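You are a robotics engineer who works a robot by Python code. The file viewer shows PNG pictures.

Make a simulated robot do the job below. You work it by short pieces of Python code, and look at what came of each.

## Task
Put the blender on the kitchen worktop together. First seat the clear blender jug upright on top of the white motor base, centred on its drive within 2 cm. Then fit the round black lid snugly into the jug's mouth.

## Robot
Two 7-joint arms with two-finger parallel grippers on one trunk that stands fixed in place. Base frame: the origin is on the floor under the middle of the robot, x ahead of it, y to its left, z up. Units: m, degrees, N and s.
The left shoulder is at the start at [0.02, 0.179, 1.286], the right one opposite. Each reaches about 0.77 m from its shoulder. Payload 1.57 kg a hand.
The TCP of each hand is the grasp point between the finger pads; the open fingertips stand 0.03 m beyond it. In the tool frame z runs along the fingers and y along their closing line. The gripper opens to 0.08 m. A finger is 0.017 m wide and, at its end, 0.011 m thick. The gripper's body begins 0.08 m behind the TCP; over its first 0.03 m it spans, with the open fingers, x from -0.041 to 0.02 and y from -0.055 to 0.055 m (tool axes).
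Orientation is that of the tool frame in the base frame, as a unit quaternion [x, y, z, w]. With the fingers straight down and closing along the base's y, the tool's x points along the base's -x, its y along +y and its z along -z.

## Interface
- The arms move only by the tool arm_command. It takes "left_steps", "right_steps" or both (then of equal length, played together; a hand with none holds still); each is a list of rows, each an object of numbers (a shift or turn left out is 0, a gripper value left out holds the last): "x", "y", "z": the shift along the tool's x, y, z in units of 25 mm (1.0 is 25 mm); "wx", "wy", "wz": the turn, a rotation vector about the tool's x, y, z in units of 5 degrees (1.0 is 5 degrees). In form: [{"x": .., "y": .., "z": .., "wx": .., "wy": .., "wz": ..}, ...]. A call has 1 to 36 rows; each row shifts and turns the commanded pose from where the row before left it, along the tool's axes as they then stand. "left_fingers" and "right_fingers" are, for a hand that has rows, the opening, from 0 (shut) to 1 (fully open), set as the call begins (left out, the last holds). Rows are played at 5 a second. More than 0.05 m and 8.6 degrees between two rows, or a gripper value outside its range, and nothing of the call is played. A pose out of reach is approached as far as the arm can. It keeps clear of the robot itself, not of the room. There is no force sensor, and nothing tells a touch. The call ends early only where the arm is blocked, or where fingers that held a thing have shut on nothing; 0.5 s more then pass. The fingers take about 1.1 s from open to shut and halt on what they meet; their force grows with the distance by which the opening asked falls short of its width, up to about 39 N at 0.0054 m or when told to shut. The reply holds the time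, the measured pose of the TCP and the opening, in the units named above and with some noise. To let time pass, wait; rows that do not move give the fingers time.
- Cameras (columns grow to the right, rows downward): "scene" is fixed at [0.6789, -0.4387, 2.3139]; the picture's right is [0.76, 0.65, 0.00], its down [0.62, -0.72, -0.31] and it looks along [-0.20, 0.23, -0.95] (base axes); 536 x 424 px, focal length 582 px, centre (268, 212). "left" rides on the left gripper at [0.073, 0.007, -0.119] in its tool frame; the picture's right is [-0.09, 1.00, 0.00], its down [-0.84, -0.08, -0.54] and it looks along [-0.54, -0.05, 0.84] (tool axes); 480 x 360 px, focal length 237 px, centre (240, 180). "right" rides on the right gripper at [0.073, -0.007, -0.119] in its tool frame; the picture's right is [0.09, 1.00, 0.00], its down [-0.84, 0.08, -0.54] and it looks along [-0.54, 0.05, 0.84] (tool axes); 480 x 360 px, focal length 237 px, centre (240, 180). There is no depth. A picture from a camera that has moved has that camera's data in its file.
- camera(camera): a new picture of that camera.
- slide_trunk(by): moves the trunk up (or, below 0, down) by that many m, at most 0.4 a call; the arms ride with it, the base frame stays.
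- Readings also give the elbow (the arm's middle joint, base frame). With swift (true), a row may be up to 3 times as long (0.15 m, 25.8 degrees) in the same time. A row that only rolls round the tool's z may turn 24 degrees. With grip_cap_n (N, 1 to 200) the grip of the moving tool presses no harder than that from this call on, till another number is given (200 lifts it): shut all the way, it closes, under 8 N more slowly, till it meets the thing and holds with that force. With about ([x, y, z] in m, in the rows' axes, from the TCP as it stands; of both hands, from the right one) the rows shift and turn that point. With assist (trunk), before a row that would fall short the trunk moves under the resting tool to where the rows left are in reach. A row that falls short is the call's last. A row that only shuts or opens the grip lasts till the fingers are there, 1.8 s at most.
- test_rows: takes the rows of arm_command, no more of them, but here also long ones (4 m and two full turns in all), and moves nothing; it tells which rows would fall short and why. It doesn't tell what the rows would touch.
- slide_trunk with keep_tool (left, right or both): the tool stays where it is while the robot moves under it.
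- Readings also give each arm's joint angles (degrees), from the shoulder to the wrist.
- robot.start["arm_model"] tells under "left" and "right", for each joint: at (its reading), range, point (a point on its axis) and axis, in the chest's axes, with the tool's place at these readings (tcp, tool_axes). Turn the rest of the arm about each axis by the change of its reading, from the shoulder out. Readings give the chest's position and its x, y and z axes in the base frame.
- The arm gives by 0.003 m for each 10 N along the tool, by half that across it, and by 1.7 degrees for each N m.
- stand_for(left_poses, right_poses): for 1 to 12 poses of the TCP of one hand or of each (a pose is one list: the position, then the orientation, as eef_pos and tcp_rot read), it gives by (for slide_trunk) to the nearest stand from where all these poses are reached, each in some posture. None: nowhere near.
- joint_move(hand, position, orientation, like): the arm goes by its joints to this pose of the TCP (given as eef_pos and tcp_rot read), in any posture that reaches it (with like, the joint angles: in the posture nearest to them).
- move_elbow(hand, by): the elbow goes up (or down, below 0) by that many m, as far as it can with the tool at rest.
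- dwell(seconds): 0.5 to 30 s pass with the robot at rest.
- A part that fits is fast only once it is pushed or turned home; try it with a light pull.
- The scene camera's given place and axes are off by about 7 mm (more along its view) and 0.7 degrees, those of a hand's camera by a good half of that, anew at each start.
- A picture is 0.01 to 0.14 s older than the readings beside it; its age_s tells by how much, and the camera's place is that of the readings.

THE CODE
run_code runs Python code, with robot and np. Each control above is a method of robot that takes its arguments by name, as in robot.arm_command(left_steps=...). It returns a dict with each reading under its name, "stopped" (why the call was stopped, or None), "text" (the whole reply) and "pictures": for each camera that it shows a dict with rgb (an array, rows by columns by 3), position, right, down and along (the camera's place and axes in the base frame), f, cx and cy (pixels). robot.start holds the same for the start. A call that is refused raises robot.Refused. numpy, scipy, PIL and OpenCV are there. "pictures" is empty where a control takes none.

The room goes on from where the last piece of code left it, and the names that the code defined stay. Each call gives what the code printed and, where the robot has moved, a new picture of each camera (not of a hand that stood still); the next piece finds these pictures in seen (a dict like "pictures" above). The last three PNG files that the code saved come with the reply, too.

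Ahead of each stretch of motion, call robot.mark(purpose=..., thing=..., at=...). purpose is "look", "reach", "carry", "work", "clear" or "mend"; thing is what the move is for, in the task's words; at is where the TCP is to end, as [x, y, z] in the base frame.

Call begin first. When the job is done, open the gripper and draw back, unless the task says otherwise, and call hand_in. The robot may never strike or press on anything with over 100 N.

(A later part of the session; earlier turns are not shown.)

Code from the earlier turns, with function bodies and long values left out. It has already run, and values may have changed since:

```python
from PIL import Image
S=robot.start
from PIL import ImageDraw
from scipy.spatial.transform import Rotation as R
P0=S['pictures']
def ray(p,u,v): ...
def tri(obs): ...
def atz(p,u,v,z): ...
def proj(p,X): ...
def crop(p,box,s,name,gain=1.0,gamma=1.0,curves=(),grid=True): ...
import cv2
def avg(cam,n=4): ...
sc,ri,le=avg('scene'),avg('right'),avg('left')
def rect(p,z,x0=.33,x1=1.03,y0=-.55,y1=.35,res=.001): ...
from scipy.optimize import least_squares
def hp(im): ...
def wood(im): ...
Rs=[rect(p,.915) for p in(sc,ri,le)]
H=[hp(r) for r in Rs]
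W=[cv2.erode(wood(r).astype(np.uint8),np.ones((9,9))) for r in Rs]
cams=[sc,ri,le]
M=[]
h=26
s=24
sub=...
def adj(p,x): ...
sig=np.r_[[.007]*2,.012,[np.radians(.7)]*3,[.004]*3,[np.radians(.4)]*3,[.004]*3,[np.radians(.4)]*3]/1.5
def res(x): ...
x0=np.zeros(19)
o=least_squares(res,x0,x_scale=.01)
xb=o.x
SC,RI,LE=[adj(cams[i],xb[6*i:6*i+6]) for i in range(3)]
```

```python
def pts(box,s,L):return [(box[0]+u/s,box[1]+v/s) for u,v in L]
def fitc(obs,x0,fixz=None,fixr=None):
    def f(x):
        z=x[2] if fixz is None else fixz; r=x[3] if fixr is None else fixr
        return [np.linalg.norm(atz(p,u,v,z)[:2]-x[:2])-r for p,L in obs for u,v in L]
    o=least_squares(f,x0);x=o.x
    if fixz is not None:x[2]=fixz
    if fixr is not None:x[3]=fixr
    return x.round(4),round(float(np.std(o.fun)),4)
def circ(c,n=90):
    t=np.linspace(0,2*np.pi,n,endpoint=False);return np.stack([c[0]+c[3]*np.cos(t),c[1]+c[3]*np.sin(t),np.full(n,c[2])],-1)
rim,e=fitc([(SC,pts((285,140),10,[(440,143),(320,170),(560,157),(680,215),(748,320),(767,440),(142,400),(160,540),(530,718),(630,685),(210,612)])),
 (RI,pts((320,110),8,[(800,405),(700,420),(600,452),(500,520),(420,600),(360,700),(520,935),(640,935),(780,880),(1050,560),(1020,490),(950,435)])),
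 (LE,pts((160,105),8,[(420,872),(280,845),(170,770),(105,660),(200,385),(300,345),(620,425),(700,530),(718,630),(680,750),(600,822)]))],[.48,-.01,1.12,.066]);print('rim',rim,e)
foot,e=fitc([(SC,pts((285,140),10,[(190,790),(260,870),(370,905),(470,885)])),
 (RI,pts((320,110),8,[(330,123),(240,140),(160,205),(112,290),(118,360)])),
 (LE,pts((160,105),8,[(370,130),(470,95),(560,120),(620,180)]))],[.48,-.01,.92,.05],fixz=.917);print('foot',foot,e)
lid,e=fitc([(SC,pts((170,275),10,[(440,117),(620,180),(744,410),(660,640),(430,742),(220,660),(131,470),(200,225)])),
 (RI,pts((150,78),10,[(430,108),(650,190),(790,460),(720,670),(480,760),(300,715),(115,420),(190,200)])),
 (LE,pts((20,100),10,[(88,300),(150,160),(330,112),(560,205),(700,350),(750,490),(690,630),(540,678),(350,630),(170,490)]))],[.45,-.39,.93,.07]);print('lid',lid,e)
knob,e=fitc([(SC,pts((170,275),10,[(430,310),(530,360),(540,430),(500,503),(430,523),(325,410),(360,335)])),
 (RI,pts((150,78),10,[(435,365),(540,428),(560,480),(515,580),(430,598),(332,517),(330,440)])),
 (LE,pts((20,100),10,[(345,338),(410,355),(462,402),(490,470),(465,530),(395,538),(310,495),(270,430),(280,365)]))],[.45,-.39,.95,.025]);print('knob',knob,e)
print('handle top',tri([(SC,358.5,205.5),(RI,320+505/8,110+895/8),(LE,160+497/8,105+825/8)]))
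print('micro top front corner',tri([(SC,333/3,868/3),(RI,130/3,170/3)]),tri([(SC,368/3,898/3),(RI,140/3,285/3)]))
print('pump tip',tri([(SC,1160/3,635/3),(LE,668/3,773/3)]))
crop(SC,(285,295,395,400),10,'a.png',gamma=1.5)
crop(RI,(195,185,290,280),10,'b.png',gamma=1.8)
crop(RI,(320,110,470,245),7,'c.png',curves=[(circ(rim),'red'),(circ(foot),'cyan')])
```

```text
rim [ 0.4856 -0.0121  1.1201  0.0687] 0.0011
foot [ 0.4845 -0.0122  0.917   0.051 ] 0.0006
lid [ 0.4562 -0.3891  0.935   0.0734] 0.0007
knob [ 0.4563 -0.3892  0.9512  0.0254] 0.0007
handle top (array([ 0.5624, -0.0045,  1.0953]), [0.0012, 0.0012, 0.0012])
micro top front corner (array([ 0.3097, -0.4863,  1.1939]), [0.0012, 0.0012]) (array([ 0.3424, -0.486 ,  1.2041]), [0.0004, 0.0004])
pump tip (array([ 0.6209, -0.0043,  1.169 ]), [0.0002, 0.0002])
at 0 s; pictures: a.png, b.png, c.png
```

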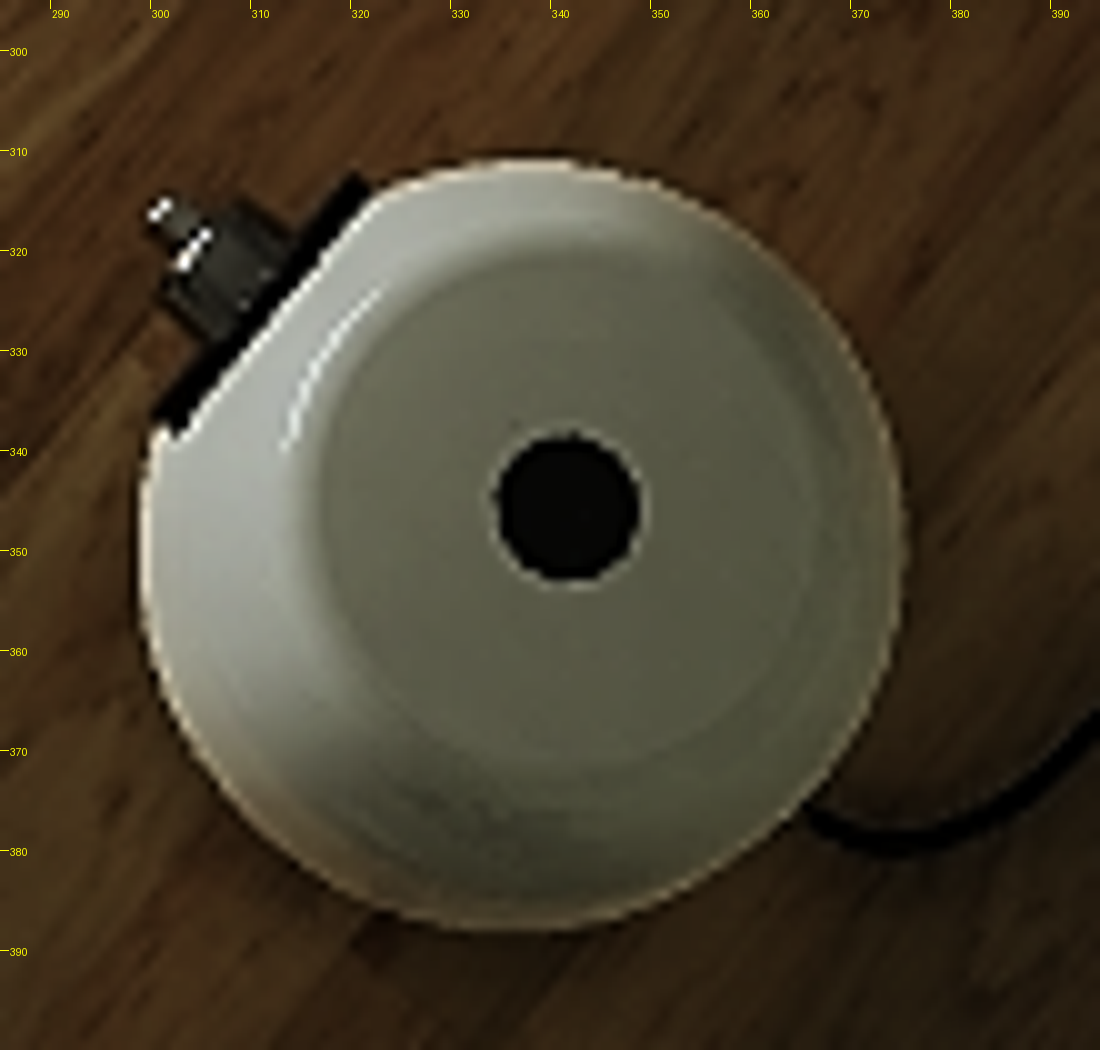

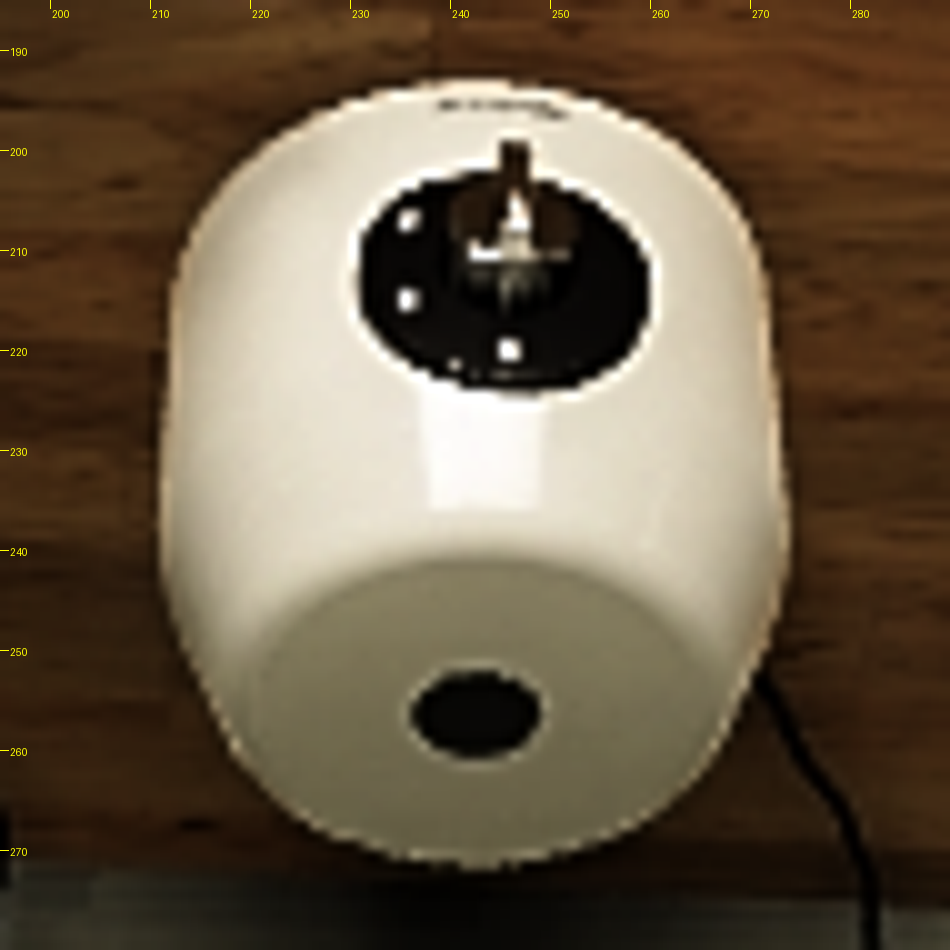

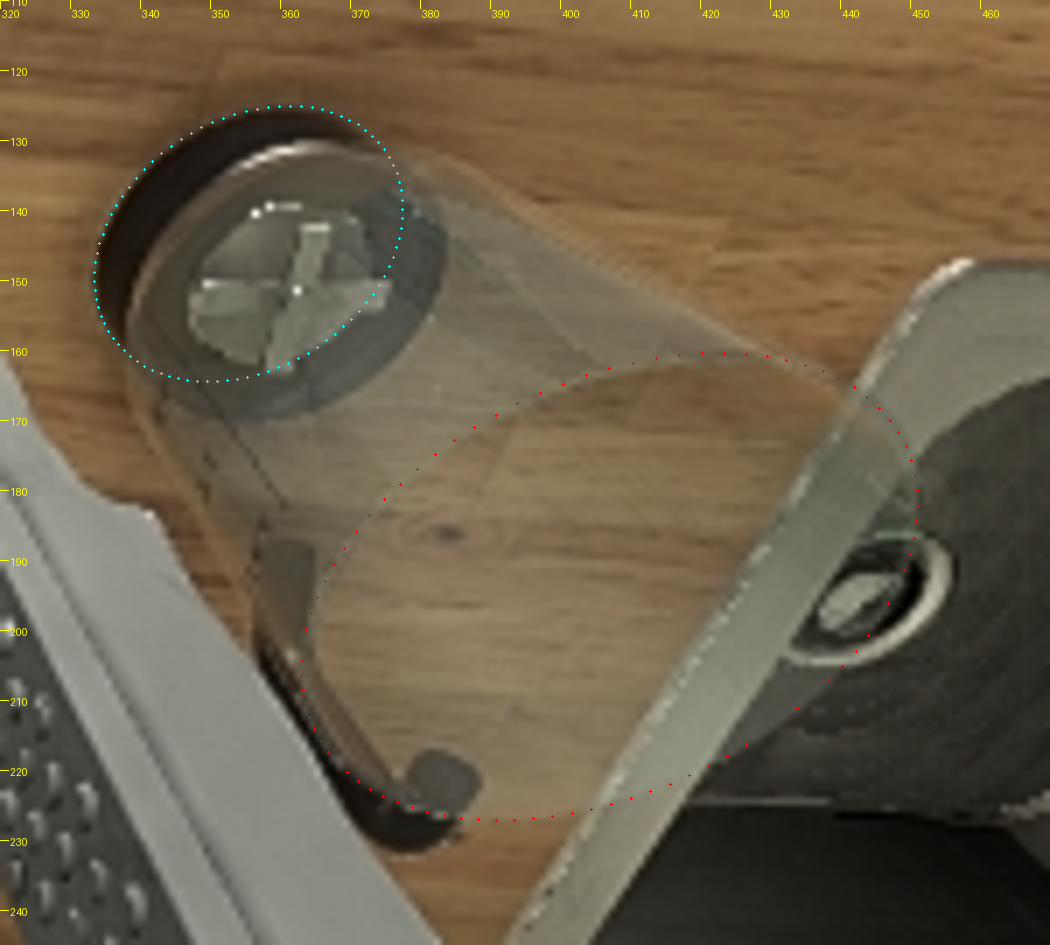

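```python
JC=np.array([.485,-.0122])
def sil(p,u,v,c=JC):
    o,d=ray(p,u,v);t=((c-o[:2])@d[:2])/(d[:2]@d[:2]);X=o+t*d;return round(float(np.linalg.norm(X[:2]-c)),4),round(float(X[2]),3)
print([sil(RI,*q) for q in pts((320,110),8,[(520,186),(600,240),(700,298),(800,355),(900,407),(150,450),(200,545),(250,630),(285,690)])])
print([sil(LE,*q) for q in pts((160,105),8,[(665,270),(682,360),(700,470),(275,225),(225,305),(180,385)])])
DR=tri([(SC,341.9,345.9),(RI,242.6,256.4)]);print('drive',DR)
print('base top',fitc([(SC,pts((285,295),10,[(570,255),(320,500),(385,335),(825,520),(570,768),(760,685),(400,700)])),(RI,pts((195,185),10,[(480,558),(350,585),(265,670),(610,590),(690,670)]))],[.72,-.26,1.06,.055]))
def rot(head,tilt,lean=0):
    # tilt: fingers swing forward from straight down; lean: about the heading axis
    return R.from_euler('z',head,degrees=True)*R.from_euler('x',lean,degrees=True)*R.from_euler('y',-tilt,degrees=True)*R.from_quat([0,1,0,0])
def torows(p,r,poses):
    rows=[]
    for q,s in poses:
        d=r.inv().apply(np.array(q)-p)/.025;w=np.degrees((r.inv()*s).as_rotvec())/5
        rows.append(dict(zip(('x','y','z','wx','wy','wz'),map(float,np.r_[d,w]))));p,r=np.array(q),s
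    return rows
am=S['arm_model']['right']
def fk(q):
    T=np.eye(4);Ps=[]
    for i in range(7):
        a=np.array(am['axis'][i]);a/=np.linalg.norm(a);p=np.array(am['point'][i]);Ps.append(T[:3,:3]@p+T[:3,3])
        M=np.eye(4);M[:3,:3]=R.from_rotvec(a*np.radians(q[i]-am['at'][i])).as_matrix();M[:3,3]=p-M[:3,:3]@p;T=T@M
    return T[:3,:3]@am['tcp']+T[:3,3],Ps
for e in(2,10,20,30,40,50):
    q=list(am['at']);q[3]=e;_,Ps=fk(q);print(e,np.linalg.norm(Ps[5]-Ps[1]).round(4))
p0=np.array(S['right_eef_pos']);r0=R.from_quat(S['right_tcp_rot'])
def side(c,head,z,rad=.063):return np.r_[np.array(c[:2])+rad*np.array([np.sin(np.radians(head)),-np.cos(np.radians(head))]),z]
D=DR[0]
for t in(42,46,50,54):
    poses=[(side(JC,25,1.19),rot(25,t,3)),(side(JC,25,1.10),rot(25,t,3)),(side([.52,-.14],0,1.24),rot(0,t,3)),(side(D,-27,1.272),rot(-27,t,3)),(side(D,-27,1.248),rot(-27,t,3)),(side(D,-27,1.31)-[.04,-.02,0],rot(-27,t,3)),
      ([.44,-.385,1.05],rot(-15,t+4)),([.44,-.385,.965],rot(-15,t+4)),([.5,-.3,1.33],rot(-10,t+4)),([.704,-.261,1.335],rot(-7,t+4)),([.704,-.261,1.295],rot(-7,t+4))]
    print(t,robot.test_rows(right_steps=torows(p0,r0,poses))['text'])
    print(robot.stand_for(right_poses=[list(map(float,np.r_[p,r.as_quat()])) for p,r in poses])['text'])
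```

```text
[(0.0588, 0.964), (0.0593, 1.001), (0.0615, 1.04), (0.0635, 1.073), (0.066, 1.101), (0.0567, 0.95), (0.0607, 0.999), (0.0628, 1.038), (0.0642, 1.063)]
[(0.0576, 0.926), (0.062, 0.991), (0.0657, 1.056), (0.0593, 0.959), (0.0624, 1.019), (0.0639, 1.067)]
drive (array([ 0.7222, -0.263 ,  1.0644]), [0.0, 0.0])
base top (array([ 0.7225, -0.263 ,  1.0652,  0.0526]), 0.0006)
2 0.5609
10 0.5628
20 0.5613
30 0.5556
40 0.5457
50 0.5316
42 right hand would fall short: row 4, 5, 6, 10, 11 (row 4: joint 1, 2 at its end (1 is at the shoulder); short by 0.051 m and 6.0 degrees; another posture of the arm reaches the last pose; with assist the robot looks for a place from which the rows are in reach)
by: None
46 right hand would fall short: row 4, 5, 6, 10, 11 (row 4: joint 1, 2 at its end (1 is at the shoulder); short by 0.039 m and 5.0 degrees; another posture of the arm reaches the last pose; with assist the robot looks for a place from which the rows are in reach)
by: None
50 right hand would fall short: row 4, 5, 6, 10, 11 (row 4: joint 1, 2 at its end (1 is at the shoulder); short by 0.029 m and 4.0 degrees; another posture of the arm reaches the last pose; with assist the robot looks for a place from which the rows are in reach)
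by: 0.1
54 right hand would fall short: row 4, 5, 10, 11 (row 4: joint 1, 2 at its end (1 is at the shoulder); short by 0.02 m and 3.0 degrees; another posture of the arm reaches the last pose; with assist the robot looks for a place from which the rows are in reach)
by: 0.1
at 0 s; pictures: scene
```

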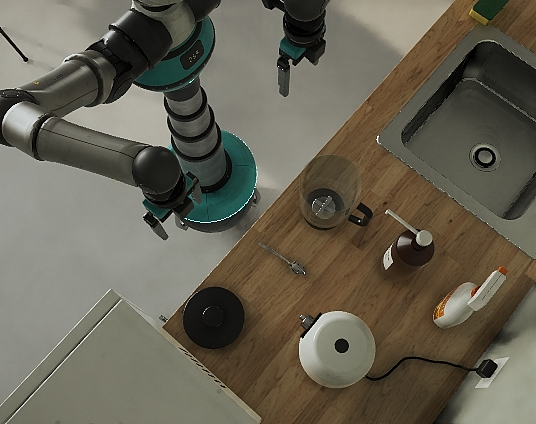

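```python
AX=[np.array(a)/np.linalg.norm(a) for a in am['axis']];PT=np.array(am['point']);RG=np.array(am['range']);TA=np.array(am['tool_axes']).T
def FK(q,cz=1.287):
    T=np.eye(4);T[:3,3]=[-.0006,.0002,cz];Ps=[]
    for i in range(7):
        Ps.append(T[:3,:3]@PT[i]+T[:3,3])
        M=np.eye(4);M[:3,:3]=R.from_rotvec(AX[i]*np.radians(q[i]-am['at'][i])).as_matrix();M[:3,3]=PT[i]-M[:3,:3]@PT[i];T=T@M
    return T[:3,:3]@am['tcp']+T[:3,3],R.from_matrix(T[:3,:3]@TA),np.array(Ps)
def IK(p,r,q0,cz=1.287,w=1e-5):
    def f(q):
        a,b,_=FK(q,cz);return np.r_[a-p,.3*(b*r.inv()).as_rotvec(),w*(q-q0)]
    o=least_squares(f,np.clip(q0,RG[:,0]+2,RG[:,1]-2),bounds=(RG[:,0]+1,RG[:,1]-1));return o.x,np.linalg.norm(o.fun[:6])
L=lambda p,r:list(map(float,np.r_[p,r.as_quat()]))
for t in(42,44,46,48):
    print('jug',t,robot.stand_for(right_poses=[L(side(D,-28,z),rot(-28,t,3)) for z in(1.245,1.275)])['text'],np.linalg.norm(side(D,-28,1.26)-rot(-28,t,3).apply([0,0,.21])-[.0194,-.179,1.387]))
for t in(50,52,54,56):
    print('lid',t,robot.stand_for(right_poses=[L([.705,-.261,z],rot(-7,t)) for z in(1.29,1.33)])['text'],np.linalg.norm(np.array([.705,-.261,1.33])-rot(-7,t).apply([0,0,.21])-[.0194,-.179,1.387]))
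qs=np.array(S['right_joint angles']);rng=np.random.default_rng(0)
pp,rr=side(JC,25,1.22)-[.04,.02,0],rot(25,47,3)
sols=[]
for k in range(60):
    q,e=IK(pp,rr,rng.uniform(RG[:,0],RG[:,1]),1.397)
    if e<.002:sols.append(q)
for q in sorted(sols,key=lambda q:np.linalg.norm(q-qs)):
    tr=np.array([FK(qs+(q-qs)*s,1.397)[0] for s in np.linspace(0,1,21)])
    print(q.round(),int(np.linalg.norm(q-qs)),'elbow',FK(q,1.397)[2][3].round(2),'dev',np.linalg.norm(tr-np.linspace(tr[0],tr[-1],21),axis=1).max().round(2),'minz',tr[:,2].min().round(3))
```

```text
jug 42 by: None 0.552037110001085
jug 44 by: None 0.5468435572666591
jug 46 by: None 0.5418632411564838
jug 48 by: None 0.5371082430893602
lid 50 by: 0.2 0.5353288414482376
lid 52 by: 0.1 0.5299585605918833
lid 54 by: 0.1 0.524815742390661
lid 56 by: 0.1 0.5199134927740484
[-65. 132.  52. 123.  44. -38.  78.] 135 elbow [ 0.22 -0.38  1.47] dev 0.1 minz 1.22
[-60. 136.  45. 123.  41. -35.  85.] 139 elbow [ 0.22 -0.37  1.49] dev 0.11 minz 1.22
[-57. 138.  42. 123.  39. -33.  89.] 142 elbow [ 0.22 -0.36  1.5 ] dev 0.12 minz 1.22
[-49. 146.  30. 123.  28. -26. 108.] 159 elbow [ 0.22 -0.33  1.54] dev 0.14 minz 1.22
[-49. 146.  30. 123.  28. -26. 108.] 159 elbow [ 0.22 -0.33  1.54] dev 0.14 minz 1.22
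[-49. 146.  30. 123.  28. -26. 108.] 159 elbow [ 0.22 -0.33  1.54] dev 0.14 minz 1.22
[ 36.  34. -30. 123.  40. -84.  25.] 160 elbow [ 0.19 -0.33  1.21] dev 0.24 minz 1.164
[ 33.  28. -25. 123.  37. -88.  20.] 161 elbow [ 0.18 -0.31  1.19] dev 0.24 minz 1.159
[ 46.  43. -43. 123.  44. -75.  35.] 161 elbow [ 0.19 -0.37  1.26] dev 0.24 minz 1.174
[ 27.  11. -11. 123.  27. -99.   4.] 175 elbow [ 0.18 -0.23  1.16] dev 0.24 minz 1.145
[ 64.  52. -66. 123.  48. -64.  47.] 177 elbow [ 0.2  -0.39  1.32] dev 0.24 minz 1.185
[ 73.  54. -77. 123.  48. -60.  52.] 187 elbow [ 0.21 -0.4   1.35] dev 0.25 minz 1.188
[ 76.  54. -81. 123.  48. -58.  53.] 192 elbow [ 0.21 -0.4   1.36] dev 0.25 minz 1.189
[ 77.  54. -82. 123.  48. -57.  54.] 193 elbow [ 0.21 -0.4   1.36] dev 0.25 minz 1.189
[  26.   -9.    2.  123.   13. -106.  -17.] 198 elbow [ 0.17 -0.14  1.15] dev 0.25 minz 1.137
[  26.  -10.    3.  123.   12. -106.  -18.] 200 elbow [ 0.17 -0.13  1.15] dev 0.25 minz 1.137
[  26.  -11.    3.  123.   11. -106.  -19.] 201 elbow [ 0.17 -0.13  1.15] dev 0.25 minz 1.136
[ 88.  55. -95. 123.  48. -52.  59.] 208 elbow [ 0.21 -0.4   1.39] dev 0.25 minz 1.191
[ 111.   50. -122.  123.   46.  -41.   74.] 243 elbow [ 0.22 -0.39  1.46] dev 0.25 minz 1.192
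[ 116.   47. -129.  123.   44.  -37.   79.] 254 elbow [ 0.22 -0.38  1.48] dev 0.25 minz 1.191
[ 119.   45. -133.  123.   42.  -35.   83.] 261 elbow [ 0.22 -0.37  1.49] dev 0.25 minz 1.19
[ 129.   37. -146.  123.   33.  -28.  100.] 285 elbow [ 0.22 -0.34  1.53] dev 0.25 minz 1.186
[ -65.  132.   52.  123. -136.   38. -102.] 330 elbow [ 0.22 -0.38  1.47] dev 0.25 minz 1.22
[  61.   51.  -63.  123. -133.   65. -134.] 377 elbow [ 0.2  -0.39  1.31] dev 0.32 minz 1.219
[  58.   50.  -60.  123. -133.   67. -136.] 377 elbow [ 0.2  -0.39  1.3 ] dev 0.32 minz 1.219
[  82.   55.  -88.  123. -131.   55. -124.] 378 elbow [ 0.21 -0.4   1.37] dev 0.34 minz 1.22
[ 105.   52. -115.  123. -133.   44. -111.] 387 elbow [ 0.22 -0.39  1.44] dev 0.36 minz 1.22
[ 108.   51. -119.  123. -134.   42. -108.] 388 elbow [ 0.22 -0.39  1.45] dev 0.36 minz 1.22
[ 109.   50. -120.  123. -134.   42. -107.] 389 elbow [ 0.22 -0.39  1.45] dev 0.36 minz 1.22
[  34.   29.  -25.  123. -143.   88. -159.] 398 elbow [ 0.19 -0.31  1.19] dev 0.3 minz 1.219
[ 129.   37. -146.  123. -147.   28.  -80.] 406 elbow [ 0.22 -0.34  1.53] dev 0.37 minz 1.214
[  26.   -2.   -3.  123. -162.  104.  171.] 413 elbow [ 0.17 -0.17  1.15] dev 0.3 minz 1.22
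[  26.   -3.   -2.  123. -163.  104.  170.] 414 elbow [ 0.17 -0.16  1.15] dev 0.3 minz 1.22
[  26.   -3.   -2.  123. -163.  104.  170.] 414 elbow [ 0.17 -0.16  1.15] dev 0.3 minz 1.22
at 0 s; pictures: scene
```

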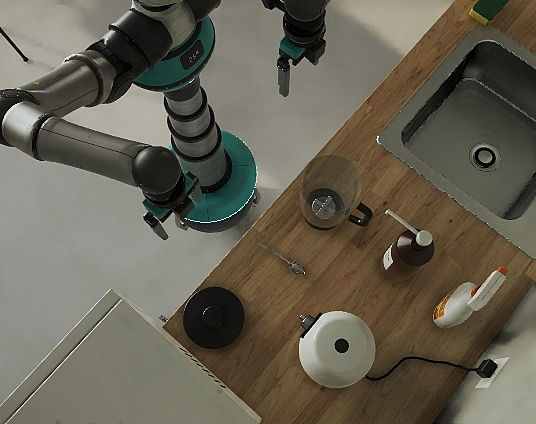

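```python
pl=np.array(S['left_eef_pos']);rl=R.from_quat(S['left_tcp_rot'])
for dz in(.11,):
  for t in(42,44,46,48,50,52):
    mir=lambda p:np.array(p)*[1,-1,1]-[0,0,dz]
    poses=[(mir(side(JC,25,1.24)),rot(-25,t,-3)),(mir(side(JC,25,1.10)),rot(-25,t,-3)),(mir(side([.52,-.14],0,1.24)),rot(0,t,-3)),(mir(side(D,-28,1.275)),rot(28,t,-3)),(mir(side(D,-28,1.245)),rot(28,t,-3))]
    print(dz,t,robot.test_rows(left_steps=torows(pl,rl,poses))['text'])
for pp,hd in((side(JC,25,1.22)-[.04,.02,0],25),(np.array([.46,-.11,1.24]),20)):
  for like in([46,43,-43,123,44,-75,35],[64,52,-66,123,48,-64,47]):
    q,e=IK(pp,rot(hd,48,3),np.array(like,float),1.397);print(q.round())
    for s in np.linspace(0,1,11):
        a,b,Ps=FK(qs+(q-qs)*s,1.397);a0=FK(qs,1.397)[0];u=(pp-a0)/np.linalg.norm(pp-a0);tt=np.clip((a-a0)@u,0,np.linalg.norm(pp-a0))
        print('  ',a.round(3),'wrist',Ps[5].round(2),'elb',Ps[3].round(2),'dev',np.linalg.norm(a-a0-tt*u).round(2))
```

```text
0.11 42 every row is in reach
0.11 44 every row is in reach
0.11 46 every row is in reach
0.11 48 every row is in reach
0.11 50 every row is in reach
0.11 52 every row is in reach
[ 45.  44. -43. 123.  43. -74.  35.]
   [ 0.348 -0.303  1.431] wrist [ 0.35 -0.3   1.64] elb [ 0.09 -0.38  1.6 ] dev 0.0
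   [ 0.342 -0.361  1.403] wrist [ 0.33 -0.36  1.61] elb [ 0.07 -0.41  1.57] dev 0.06
   [ 0.337 -0.402  1.364] wrist [ 0.31 -0.4   1.57] elb [ 0.05 -0.44  1.53] dev 0.12
   [ 0.336 -0.425  1.319] wrist [ 0.31 -0.42  1.53] elb [ 0.04 -0.46  1.49] dev 0.17
   [ 0.344 -0.427  1.273] wrist [ 0.3  -0.43  1.48] elb [ 0.04 -0.47  1.44] dev 0.2
   [ 0.36 -0.41  1.23] wrist [ 0.31 -0.41  1.43] elb [ 0.05 -0.47  1.39] dev 0.22
   [ 0.385 -0.374  1.197] wrist [ 0.32 -0.38  1.4 ] elb [ 0.07 -0.46  1.35] dev 0.22
   [ 0.413 -0.321  1.177] wrist [ 0.33 -0.34  1.37] elb [ 0.09 -0.45  1.31] dev 0.19
   [ 0.441 -0.253  1.174] wrist [ 0.34 -0.29  1.36] elb [ 0.12 -0.43  1.28] dev 0.15
   [ 0.463 -0.175  1.189] wrist [ 0.34 -0.22  1.35] elb [ 0.16 -0.4   1.26] dev 0.08
   [ 0.472 -0.089  1.22 ] wrist [ 0.33 -0.16  1.36] elb [ 0.19 -0.37  1.25] dev 0.0
[ 63.  52. -66. 123.  46. -63.  48.]
   [ 0.348 -0.303  1.431] wrist [ 0.35 -0.3   1.64] elb [ 0.09 -0.38  1.6 ] dev 0.0
   [ 0.342 -0.366  1.406] wrist [ 0.33 -0.36  1.62] elb [ 0.06 -0.41  1.57] dev 0.07
   [ 0.336 -0.411  1.37 ] wrist [ 0.31 -0.4   1.58] elb [ 0.04 -0.44  1.54] dev 0.12
   [ 0.335 -0.435  1.325] wrist [ 0.3  -0.43  1.53] elb [ 0.03 -0.45  1.5 ] dev 0.17
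   [ 0.345 -0.438  1.279] wrist [ 0.3  -0.43  1.48] elb [ 0.03 -0.47  1.45] dev 0.2
   [ 0.364 -0.42   1.237] wrist [ 0.31 -0.42  1.44] elb [ 0.04 -0.47  1.41] dev 0.22
   [ 0.392 -0.381  1.205] wrist [ 0.32 -0.39  1.4 ] elb [ 0.06 -0.47  1.38] dev 0.22
   [ 0.423 -0.325  1.187] wrist [ 0.33 -0.34  1.38] elb [ 0.09 -0.46  1.35] dev 0.19
   [ 0.451 -0.255  1.185] wrist [ 0.34 -0.28  1.36] elb [ 0.13 -0.44  1.33] dev 0.14
   [ 0.469 -0.174  1.197] wrist [ 0.34 -0.22  1.36] elb [ 0.16 -0.42  1.32] dev 0.08
   [ 0.472 -0.089  1.22 ] wrist [ 0.33 -0.16  1.36] elb [ 0.2  -0.39  1.32] dev 0.0
[ 46.  46. -41. 128.  43. -80.  41.]
   [ 0.348 -0.303  1.431] wrist [ 0.35 -0.3   1.64] elb [ 0.09 -0.38  1.6 ] dev 0.0
   [ 0.34  -0.359  1.404] wrist [ 0.33 -0.35  1.61] elb [ 0.07 -0.41  1.57] dev 0.06
   [ 0.332 -0.399  1.367] wrist [ 0.31 -0.39  1.58] elb [ 0.05 -0.44  1.53] dev 0.12
   [ 0.331 -0.42   1.325] wrist [ 0.3  -0.41  1.53] elb [ 0.04 -0.46  1.49] dev 0.16
   [ 0.337 -0.423  1.281] wrist [ 0.3  -0.42  1.49] elb [ 0.04 -0.47  1.45] dev 0.19
   [ 0.352 -0.407  1.242] wrist [ 0.31 -0.4   1.45] elb [ 0.05 -0.47  1.4 ] dev 0.21
   [ 0.375 -0.374  1.212] wrist [ 0.31 -0.38  1.41] elb [ 0.06 -0.47  1.36] dev 0.21
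   [ 0.402 -0.325  1.195] wrist [ 0.32 -0.33  1.39] elb [ 0.09 -0.45  1.32] dev 0.18
   [ 0.43  -0.262  1.193] wrist [ 0.33 -0.28  1.38] elb [ 0.12 -0.43  1.29] dev 0.14
   [ 0.451 -0.189  1.209] wrist [ 0.33 -0.23  1.37] elb [ 0.15 -0.41  1.27] dev 0.08
   [ 0.46 -0.11  1.24] wrist [ 0.32 -0.17  1.38] elb [ 0.19 -0.38  1.26] dev 0.0
[ 65.  56. -64. 128.  47. -68.  53.]
   [ 0.348 -0.303  1.431] wrist [ 0.35 -0.3   1.64] elb [ 0.09 -0.38  1.6 ] dev 0.0
   [ 0.34  -0.364  1.407] wrist [ 0.33 -0.36  1.62] elb [ 0.06 -0.41  1.57] dev 0.07
   [ 0.331 -0.407  1.373] wrist [ 0.31 -0.4   1.58] elb [ 0.04 -0.43  1.54] dev 0.12
   [ 0.329 -0.431  1.331] wrist [ 0.3  -0.42  1.54] elb [ 0.03 -0.45  1.5 ] dev 0.16
   [ 0.337 -0.434  1.288] wrist [ 0.29 -0.42  1.49] elb [ 0.03 -0.46  1.46] dev 0.19
   [ 0.355 -0.418  1.25 ] wrist [ 0.3  -0.41  1.45] elb [ 0.04 -0.47  1.42] dev 0.21
   [ 0.38  -0.382  1.221] wrist [ 0.31 -0.38  1.42] elb [ 0.06 -0.47  1.39] dev 0.21
   [ 0.41  -0.33   1.205] wrist [ 0.32 -0.34  1.39] elb [ 0.08 -0.46  1.36] dev 0.18
   [ 0.437 -0.265  1.204] wrist [ 0.33 -0.28  1.38] elb [ 0.12 -0.45  1.34] dev 0.13
   [ 0.456 -0.19   1.217] wrist [ 0.33 -0.23  1.38] elb [ 0.15 -0.43  1.33] dev 0.07
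   [ 0.46 -0.11  1.24] wrist [ 0.32 -0.17  1.38] elb [ 0.19 -0.4   1.33] dev 0.0
at 0 s; pictures: scene
```

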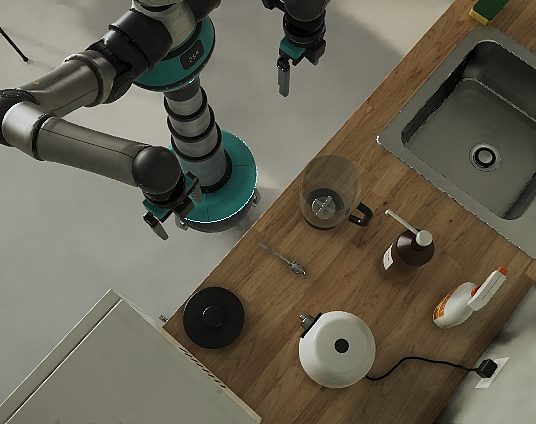

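```python
GP=np.array([[x,y,z] for x in(-.01,.01) for y in(-.055,.055) for z in(.03,-.03)]+[[x,y,-.09] for x in(-.041,.02) for y in(-.07,.07)]+[[.09,0,-.11]])
def boxd(P,lo,hi):return np.linalg.norm(np.maximum(0,np.maximum(np.array(lo)-P,P-np.array(hi))),axis=1).min()
MW=([.30,-1.0,.9],[.70,-.484,1.206])
for pp,hd in(([.45,-.15,1.27],18),([.46,-.14,1.26],20),([.45,-.16,1.25],20),([.44,-.13,1.26],22),([.47,-.12,1.28],22),([.43,-.16,1.26],20)):
  pp=np.array(pp)
  for like in([46,43,-43,123,44,-75,35],[64,52,-66,123,48,-64,47]):
    q,e=IK(pp,rot(hd,47,3),np.array(like,float),1.397);dv=[];cl=[];zz=[]
    for s in np.linspace(0,1,41):
        a,b,Ps=FK(qs+(q-qs)*s,1.397);a0=FK(qs,1.397)[0];u=(pp-a0)/np.linalg.norm(pp-a0);tt=np.clip((a-a0)@u,0,np.linalg.norm(pp-a0))
        dv.append(np.linalg.norm(a-a0-tt*u));cl.append(boxd(a+b.apply(GP),*MW));zz.append(a[2])
    print(pp,q.round(),'dev',round(max(dv),3),'clear',round(min(cl),3),'sink',round(pp[2]-min(zz),3))
```

```text
[ 0.45 -0.15  1.27] [ 47.  53. -35. 130.  52. -81.  40.] dev 0.182 clear 0.044 sink 0.039
[ 0.45 -0.15  1.27] [ 68.  63. -61. 130.  56. -69.  50.] dev 0.185 clear 0.04 sink 0.031
[ 0.46 -0.14  1.26] [ 47.  51. -37. 127.  51. -79.  38.] dev 0.189 clear 0.037 sink 0.04
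[ 0.46 -0.14  1.26] [ 67.  61. -62. 127.  55. -67.  48.] dev 0.192 clear 0.033 sink 0.031
[ 0.45 -0.16  1.25] [ 43.  57. -35. 129.  53. -75.  37.] dev 0.181 clear 0.039 sink 0.029
[ 0.45 -0.16  1.25] [ 65.  66. -62. 129.  55. -63.  46.] dev 0.188 clear 0.032 sink 0.022
[ 0.44 -0.13  1.26] [ 46.  52. -37. 132.  52. -80.  39.] dev 0.186 clear 0.043 sink 0.04
[ 0.44 -0.13  1.26] [ 67.  62. -62. 132.  55. -67.  49.] dev 0.188 clear 0.039 sink 0.031
[ 0.47 -0.12  1.28] [ 53.  47. -38. 124.  53. -83.  36.] dev 0.19 clear 0.041 sink 0.051
[ 0.47 -0.12  1.28] [ 71.  56. -61. 124.  58. -70.  46.] dev 0.188 clear 0.04 sink 0.041
[ 0.43 -0.16  1.26] [ 43.  59. -33. 134.  55. -76.  40.] dev 0.172 clear 0.05 sink 0.029
[ 0.43 -0.16  1.26] [ 66.  69. -61. 134.  57. -64.  49.] dev 0.18 clear 0.042 sink 0.022
at 0 s; pictures: none, as the robot has not moved
```

```python
HG,TJ=22,47
robot.mark(purpose='reach',thing='clear blender jug',at=[float(v) for v in side(JC,HG,1.104)])
r=robot.slide_trunk(by=.11);print(r['text'])
r=robot.joint_move(hand='right',position=[.435,-.15,1.26],orientation=list(map(float,rot(HG,TJ,3).as_quat())),like=[45,57,-35,133,54,-77,40]);print(r['text'])
```

```text
clock: 1.9
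left_eef_pos: [0.3344, 0.0536, 1.4505]
left_tcp_rot: [0.0, 1.0, 0.0, -0.001]
left_opening: 0.0802
left_joint angles: [118.4, 25.5, -73.8, 92.0, 119.5, -115.3, 77.1]
left_elbow: [0.2569, 0.2826, 1.5322]
right_eef_pos: [0.349, -0.304, 1.4302]
right_tcp_rot: [0.001, 1.0, 0.0, 0.0]
right_opening: 0.08
right_joint angles: [-13.7, 133.5, 28.5, 92.7, 132.6, -95.6, 21.4]
right_elbow: [0.0935, -0.3812, 1.5964]
trunk travel left (down, up): [-0.45, 0.12]
chest position: [0.0005, 0.0009, 1.3961]
chest axes: [[1.0, 0.0, -0.0002], [0.0, 1.0, 0.0001], [0.0002, -0.0001, 1.0]]
clock: 4.9
left_eef_pos: [0.3344, 0.055, 1.4524]
left_tcp_rot: [0.0, 1.0, 0.0, 0.0]
left_opening: 0.0802
left_joint angles: [118.5, 25.5, -73.8, 91.9, 119.5, -115.3, 77.0]
left_elbow: [0.2569, 0.2826, 1.5322]
right_eef_pos: [0.4356, -0.1485, 1.2604]
right_tcp_rot: [-0.163, 0.902, 0.1, 0.388]
right_opening: 0.08
right_joint angles: [44.3, 57.5, -34.6, 132.7, 54.8, -76.5, 38.4]
right_elbow: [0.1518, -0.4196, 1.2908]
trunk travel left (down, up): [-0.45, 0.12]
chest position: [0.0004, 0.0011, 1.3958]
chest axes: [[1.0, 0.0, -0.0001], [0.0, 1.0, 0.0], [0.0001, 0.0, 1.0]]
at 5 s; pictures: scene, right, left
```

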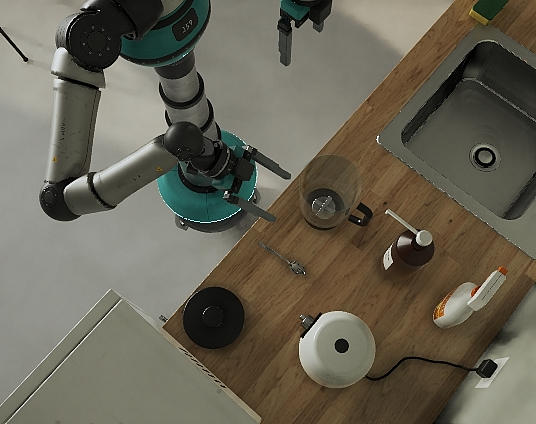

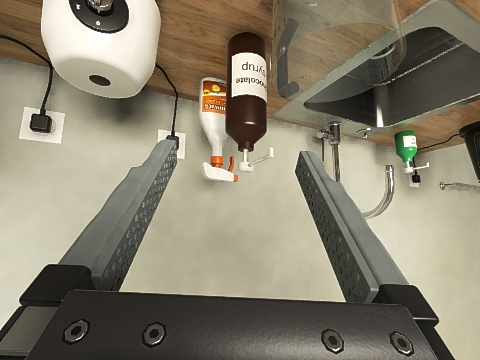

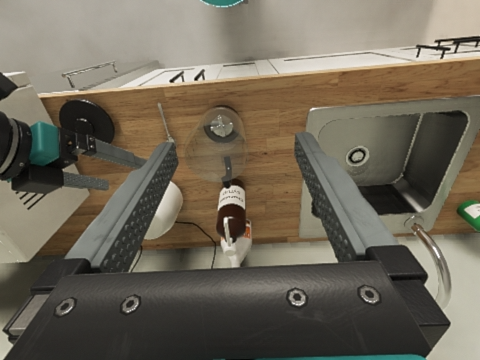

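```python
def CM(p):return np.array([p['right'],p['down'],p['along']]).T
def hadj(p,p_ref,x):
    Q=CM(p)@np.linalg.inv(CM(p_ref));return adj(p,np.r_[Q@x[:3],Q@x[3:6]])
def cal(n,p,x=None):
    x=xb if x is None else x
    return adj(p,x[:6]) if n=='scene' else hadj(p,ri,x[6:12]) if n=='right' else hadj(p,le,x[12:18])
def pose(n=6):
    rs=[robot.camera(camera='scene') for _ in range(1)];return rs[0]
sc1,ri1,le1=avg('scene'),avg('right'),avg('left')
p1=np.array(r['right_eef_pos']);r1=R.from_quat(r['right_tcp_rot'])
def fing(p,r,op):
    return p+r.apply([[x,sg*y,.03] for sg in(-1,1) for x in(-.0085,.0085) for y in(op/2,op/2+.011)])
F=fing(p1,r1,.08)
crop(cal('scene',sc1),(195,130,305,235),10,'a.png',curves=[(F,'red')],gamma=.7)
crop(cal('left',le1),(10,105,160,220),8,'b.png',curves=[(F,'red')],gamma=.7)
crop(cal('right',ri1),(30,0,420,130),4,'c.png',curves=[(circ(rim),'red'),(circ([*D,.0155],20),'cyan'),(circ([*D,.0526],40),'cyan')])
print(robot.camera(camera='right')['text'])
```

```text
taken
at 5 s; pictures: a.png, b.png, c.png
```

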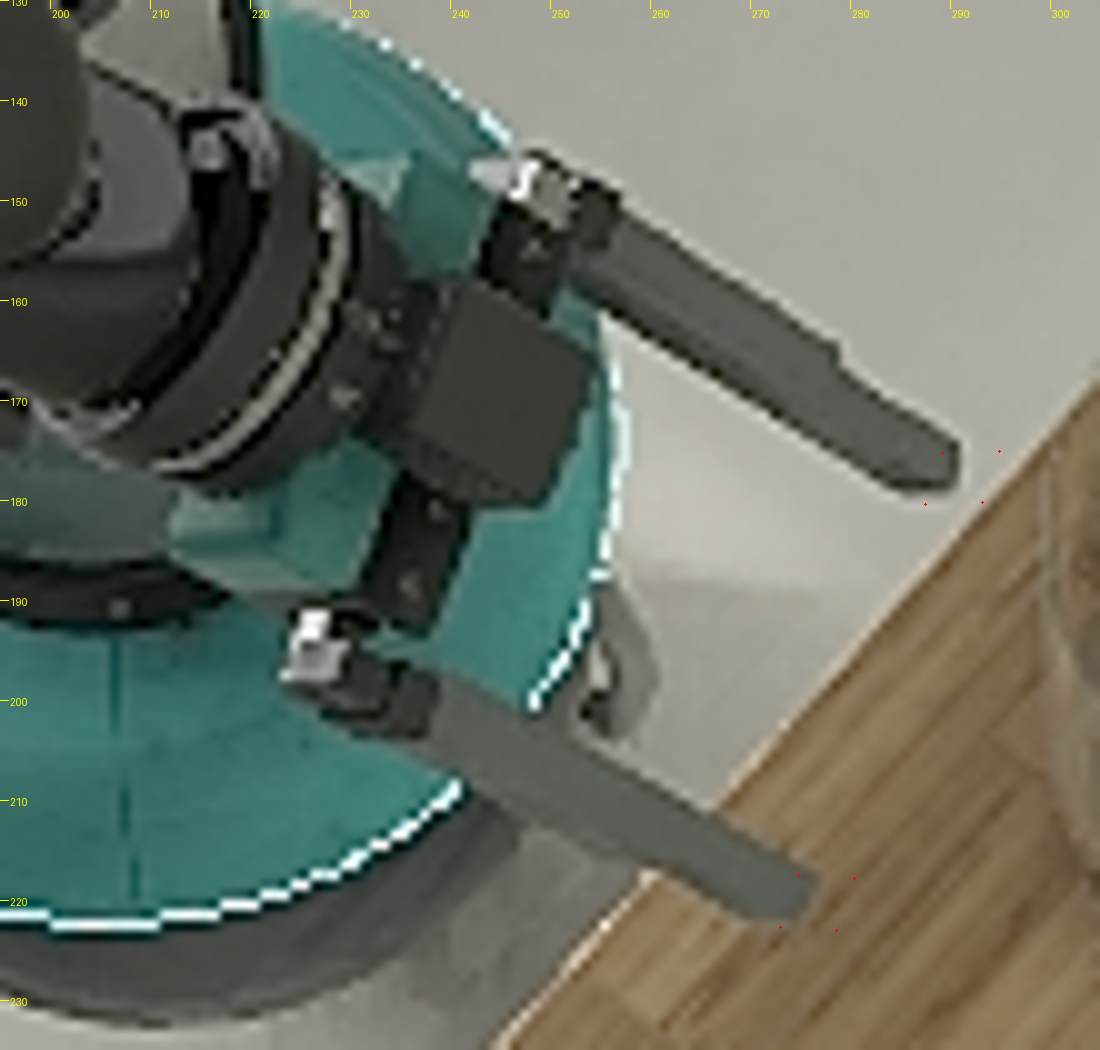

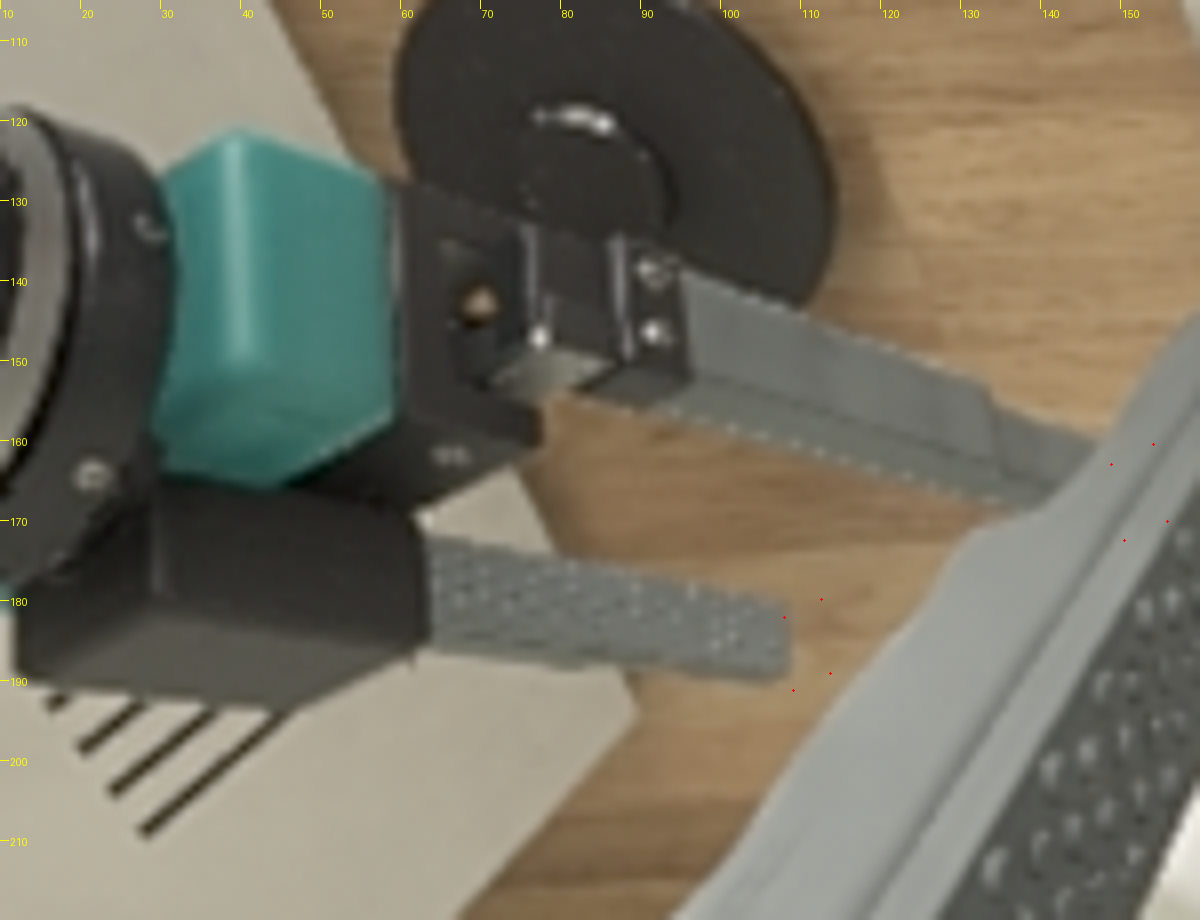

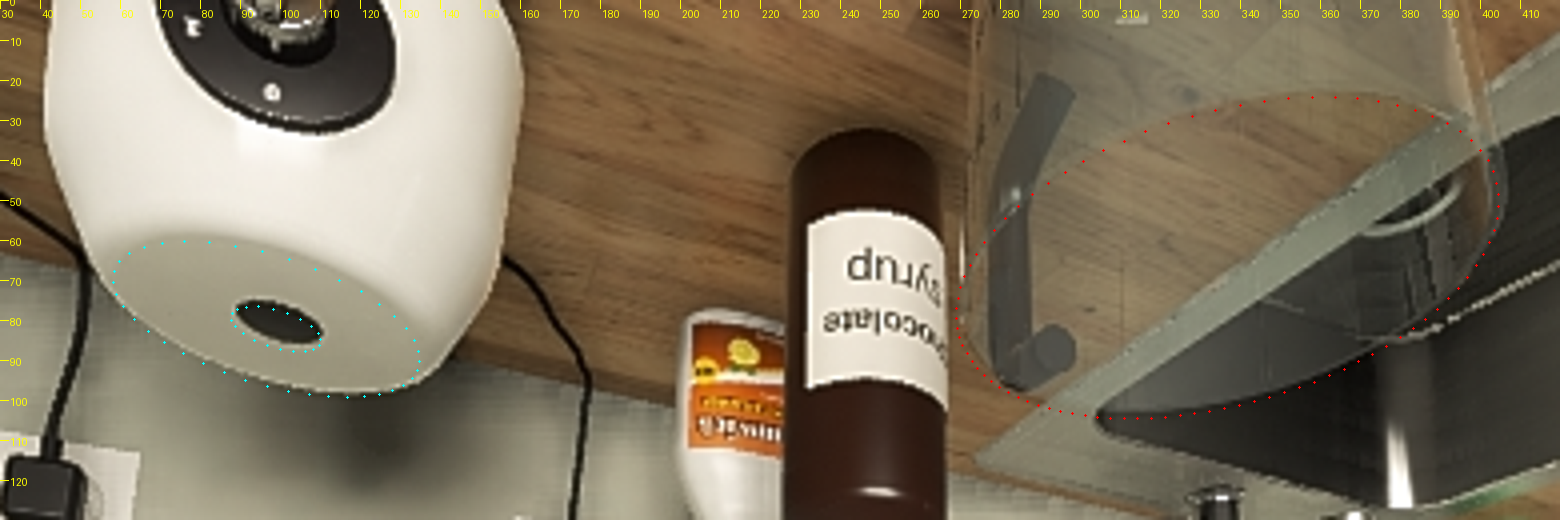

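```python
a=crop(ri1,(145,125,195,185),12,'a.png');b=crop(ri1,(280,135,330,195),12,'a.png')
im=Image.new('RGB',(1200,720));im.paste(a,(0,0));im.paste(b,(600,0));im.save('a.png')
def onpad(p,u,v,y,P,Rr):
    o,d=ray(p,u,v);o=Rr.inv().apply(o-P);d=Rr.inv().apply(d);return (o+d*(y-o[1])/d[1]).round(4)
for c in(ri1,cal('right',ri1)):
    print([onpad(c,*q,p1,r1) for q in[(175.8,141,-.04),(176.5,160,-.04),(300.3,151.3,.04),(295.3,171.5,.04)]])
print([onpad(cal('left',le1),*q,-.04,p1,r1) for q in[(108.5,181),(108.8,189.5),(64,172),(64,186)]])
print(r1.inv().apply(ri1['position']-p1),r1.inv().apply(ri1['along']))
```

```text
[array([ 0.0128, -0.04  ,  0.0116]), array([ 0.0005, -0.04  ,  0.0105]), array([0.007 , 0.04  , 0.0244]), array([-0.0087,  0.04  ,  0.0241])]
[array([ 0.0145, -0.04  ,  0.0171]), array([ 0.0021, -0.04  ,  0.0158]), array([0.01  , 0.04  , 0.0262]), array([-0.0057,  0.04  ,  0.0262])]
[array([ 0.005 , -0.04  ,  0.0212]), array([-0.0105, -0.04  ,  0.0198]), array([ 0.0057, -0.04  , -0.0504]), array([-0.0157, -0.04  , -0.0515])]
[ 0.07342751 -0.0069686  -0.12019039] [-0.54047417  0.04975819  0.83991619]
at 5 s; pictures: a.png
```

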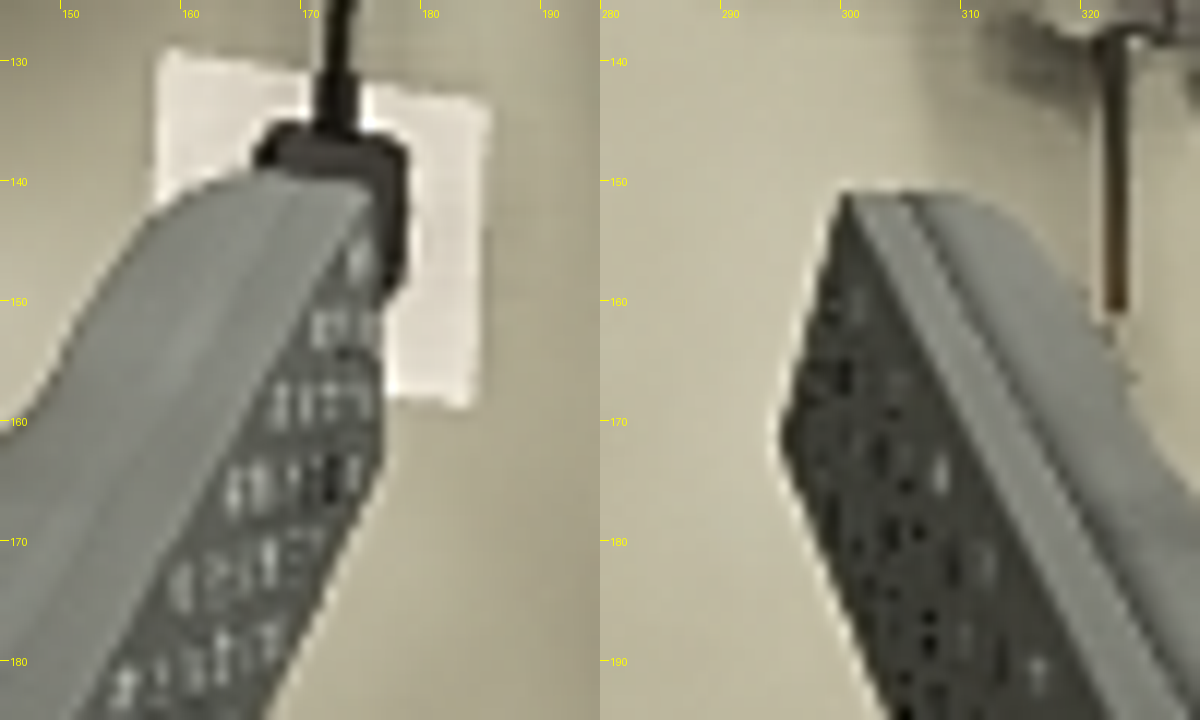

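```python
def match(pa,pb,z=.916):
    A,B=rect(pa,z),rect(pb,z);Ha,Hb=hp(A),hp(B);Wa,Wb=[cv2.erode(wood(r).astype(np.uint8),np.ones((9,9))) for r in(A,B)];out=[];h=26;s=24
    for i in range(75,640,25):
        for j in range(75,845,25):
            if Wa[i-h:i+h+1,j-h:j+h+1].mean()<.98:continue
            c=cv2.matchTemplate(Hb[i-h-s:i+h+s+1,j-h-s:j+h+s+1],Ha[i-h:i+h+1,j-h:j+h+1],cv2.TM_CCOEFF_NORMED)
            k=np.unravel_index(c.argmax(),c.shape)
            if c.max()<.7 or min(k)==0 or max(k)==2*s:continue
            i2,j2=i+k[0]-s,j+k[1]-s
            if Wb[i2-h:i2+h+1,j2-h:j2+h+1].mean()<.98:continue
            i2+=sub(*c[k[0]-1:k[0]+2,k[1]]);j2+=sub(*c[k[0],k[1]-1:k[1]+2])
            out.append((proj(pa,[.33+i*.001,-.55+j*.001,z]),proj(pb,[.33+i2*.001,-.55+j2*.001,z])))
    return out
M2=match(sc1,le1);print(len(M2))
def res2(x):
    s_,r_,l_=cal('scene',sc,x),cal('right',ri,x),cal('left',le,x)
    r_=adj(r_,np.r_[x[24:27],0,0,0]);l_=adj(l_,np.r_[x[27:30],0,0,0])
    r2=adj(cal('right',ri1,x),np.r_[x[30:33],x[36:39]]);l2=adj(cal('left',le1,x),np.r_[x[33:36],x[39:42]])
    cs=[s_,r_,l_];z=x[18];zt,hw=x[19:21];d=x[21:24]
    w=[(atz(cs[a],*ua,z)-atz(cs[b],*ub,z))[:2]/[.0007,.0015] for a,ua,b,ub in M]+[(atz(s_,*ua,z)-atz(l2,*ub,z))[:2]/[.0007,.0015] for ua,ub in M2]
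    w=np.concatenate(w);w=np.sign(w)*np.sqrt(np.log1p(w*w))
    C=np.array([[hw,-.04,zt],[-hw,-.04,zt],[hw,.04,zt],[-hw,.04,zt]])
    e=[(proj(r2,p1+r1.apply(C))-[(176,140.3),(177.3,162.5),(300.3,151),(295,171.5)]).ravel()/.7,
       (proj(r_,p0+r0.apply(C))-[(176,140.3),(177.3,162.5),(300.3,151),(295,171.5)]).ravel()/.7,
       (proj(l_,pl+rl.apply(C))-[(173.4,142.2),(178.5,162.8),(295.3,133),(294.7,154)]).ravel()/.7,
       (proj(l2,p1+r1.apply(C[:2]))-[(108.5,181),(108.8,189.8)]).ravel()/.7,
       (proj(s_,p1+r1.apply(C[[1,3]]))-[(277,217.7),(290.5,178.7)]).ravel()/.8,
       (proj(s_,d)-(341.9,345.9))/.3,(proj(r_,d)-(242.6,256.4))/.3,(proj(r2,d)-(99.8,80.4))/.4]
    return np.r_[w,x[:18]/sig,x[24:36]/.0008,x[36:42]/.001,np.concatenate(e)]
o=least_squares(res2,np.r_[xb[:19],.025,.008,D,np.zeros(18)],x_scale=.01);x2=o.x
print((x2[:18].reshape(3,6)*[1000,1000,1000,57.3,57.3,57.3]).round(2),x2[18:24].round(4),(x2[24:]*1000).round(1),o.fun[-38:].round(1))
xb=x2[:19].copy();D=x2[21:24].copy();ZT=x2[18]
SC=cal('scene',sc);RI=adj(cal('right',ri),np.r_[x2[24:27],0,0,0]);LE=adj(cal('left',le),np.r_[x2[27:30],0,0,0])
rim,e=fitc([(SC,pts((285,140),10,[(440,143),(320,170),(560,157),(680,215),(748,320),(767,440),(142,400),(160,540),(530,718),(630,685),(210,612)])),
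 (RI,pts((320,110),8,[(800,405),(700,420),(600,452),(500,520),(420,600),(360,700),(520,935),(640,935),(780,880),(1050,560),(1020,490),(950,435)])),
 (LE,pts((160,105),8,[(420,872),(280,845),(170,770),(105,660),(200,385),(300,345),(620,425),(700,530),(718,630),(680,750),(600,822)]))],[.48,-.01,1.12,.066]);print('rim',rim,e)
foot,e=fitc([(SC,pts((285,140),10,[(190,790),(260,870),(370,905),(470,885)])),
 (RI,pts((320,110),8,[(330,123),(240,140),(160,205),(112,290),(118,360)])),
 (LE,pts((160,105),8,[(370,130),(470,95),(560,120),(620,180)]))],[.48,-.01,.92,.05],fixz=ZT+.001);print('foot',foot,e)
lid,e=fitc([(SC,pts((170,275),10,[(440,117),(620,180),(744,410),(660,640),(430,742),(220,660),(131,470),(200,225)])),
 (RI,pts((150,78),10,[(430,108),(650,190),(790,460),(720,670),(480,760),(300,715),(115,420),(190,200)])),
 (LE,pts((20,100),10,[(88,300),(150,160),(330,112),(560,205),(700,350),(750,490),(690,630),(540,678),(350,630),(170,490)]))],[.45,-.39,.93,.07]);print('lid',lid,e)
knob,e=fitc([(SC,pts((170,275),10,[(430,310),(530,360),(540,430),(500,503),(430,523),(325,410),(360,335)])),
 (RI,pts((150,78),10,[(435,365),(540,428),(560,480),(515,580),(430,598),(332,517),(330,440)])),
 (LE,pts((20,100),10,[(345,338),(410,355),(462,402),(490,470),(465,530),(395,538),(310,495),(270,430),(280,365)]))],[.45,-.39,.95,.025]);print('knob',knob,e)
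crop(cal('right',ri1),(255,0,420,120),7,'c.png',curves=[(circ(rim,40),'red')])
```

```text
95
[[ 0.18  4.54  5.63 -0.5  -0.06 -0.25]
 [ 2.11  1.14 -6.2   0.37  0.4  -0.04]
 [ 4.45  3.4  -0.97 -0.48  0.13  0.56]] [ 0.9099  0.0273  0.0079  0.7272 -0.2596  1.0602] [-0.   0.4 -0.1  0.3  0.6  0.2  0.6 -0.1 -0.2  0.1 -0.3 -0.3 -0.1  0.4
 -0.3  1.3  0.8 -1.6] [ 0.6  0.8  0.5  0.1 -0.7 -0.3 -0.5 -0.1  0.3  0.7  0.2  0.1 -0.6 -0.1
 -0.4  0.2  0.9 -0.5  1.1 -0.3 -0.1 -0.5 -0.6  0.6 -1.5 -0.6 -0.5 -0.7
 -0.1 -1.2 -0.8  0.6  0.  -0.2  0.2  1.  -0.1 -0.8]
rim [ 0.4891 -0.0078  1.1151  0.069 ] 0.0011
foot [ 0.4881 -0.0079  0.9109  0.0514] 0.0006
lid [ 0.4606 -0.3871  0.9287  0.0738] 0.0008
knob [ 0.4607 -0.3871  0.945   0.0256] 0.0008
at 5 s; pictures: c.png
```

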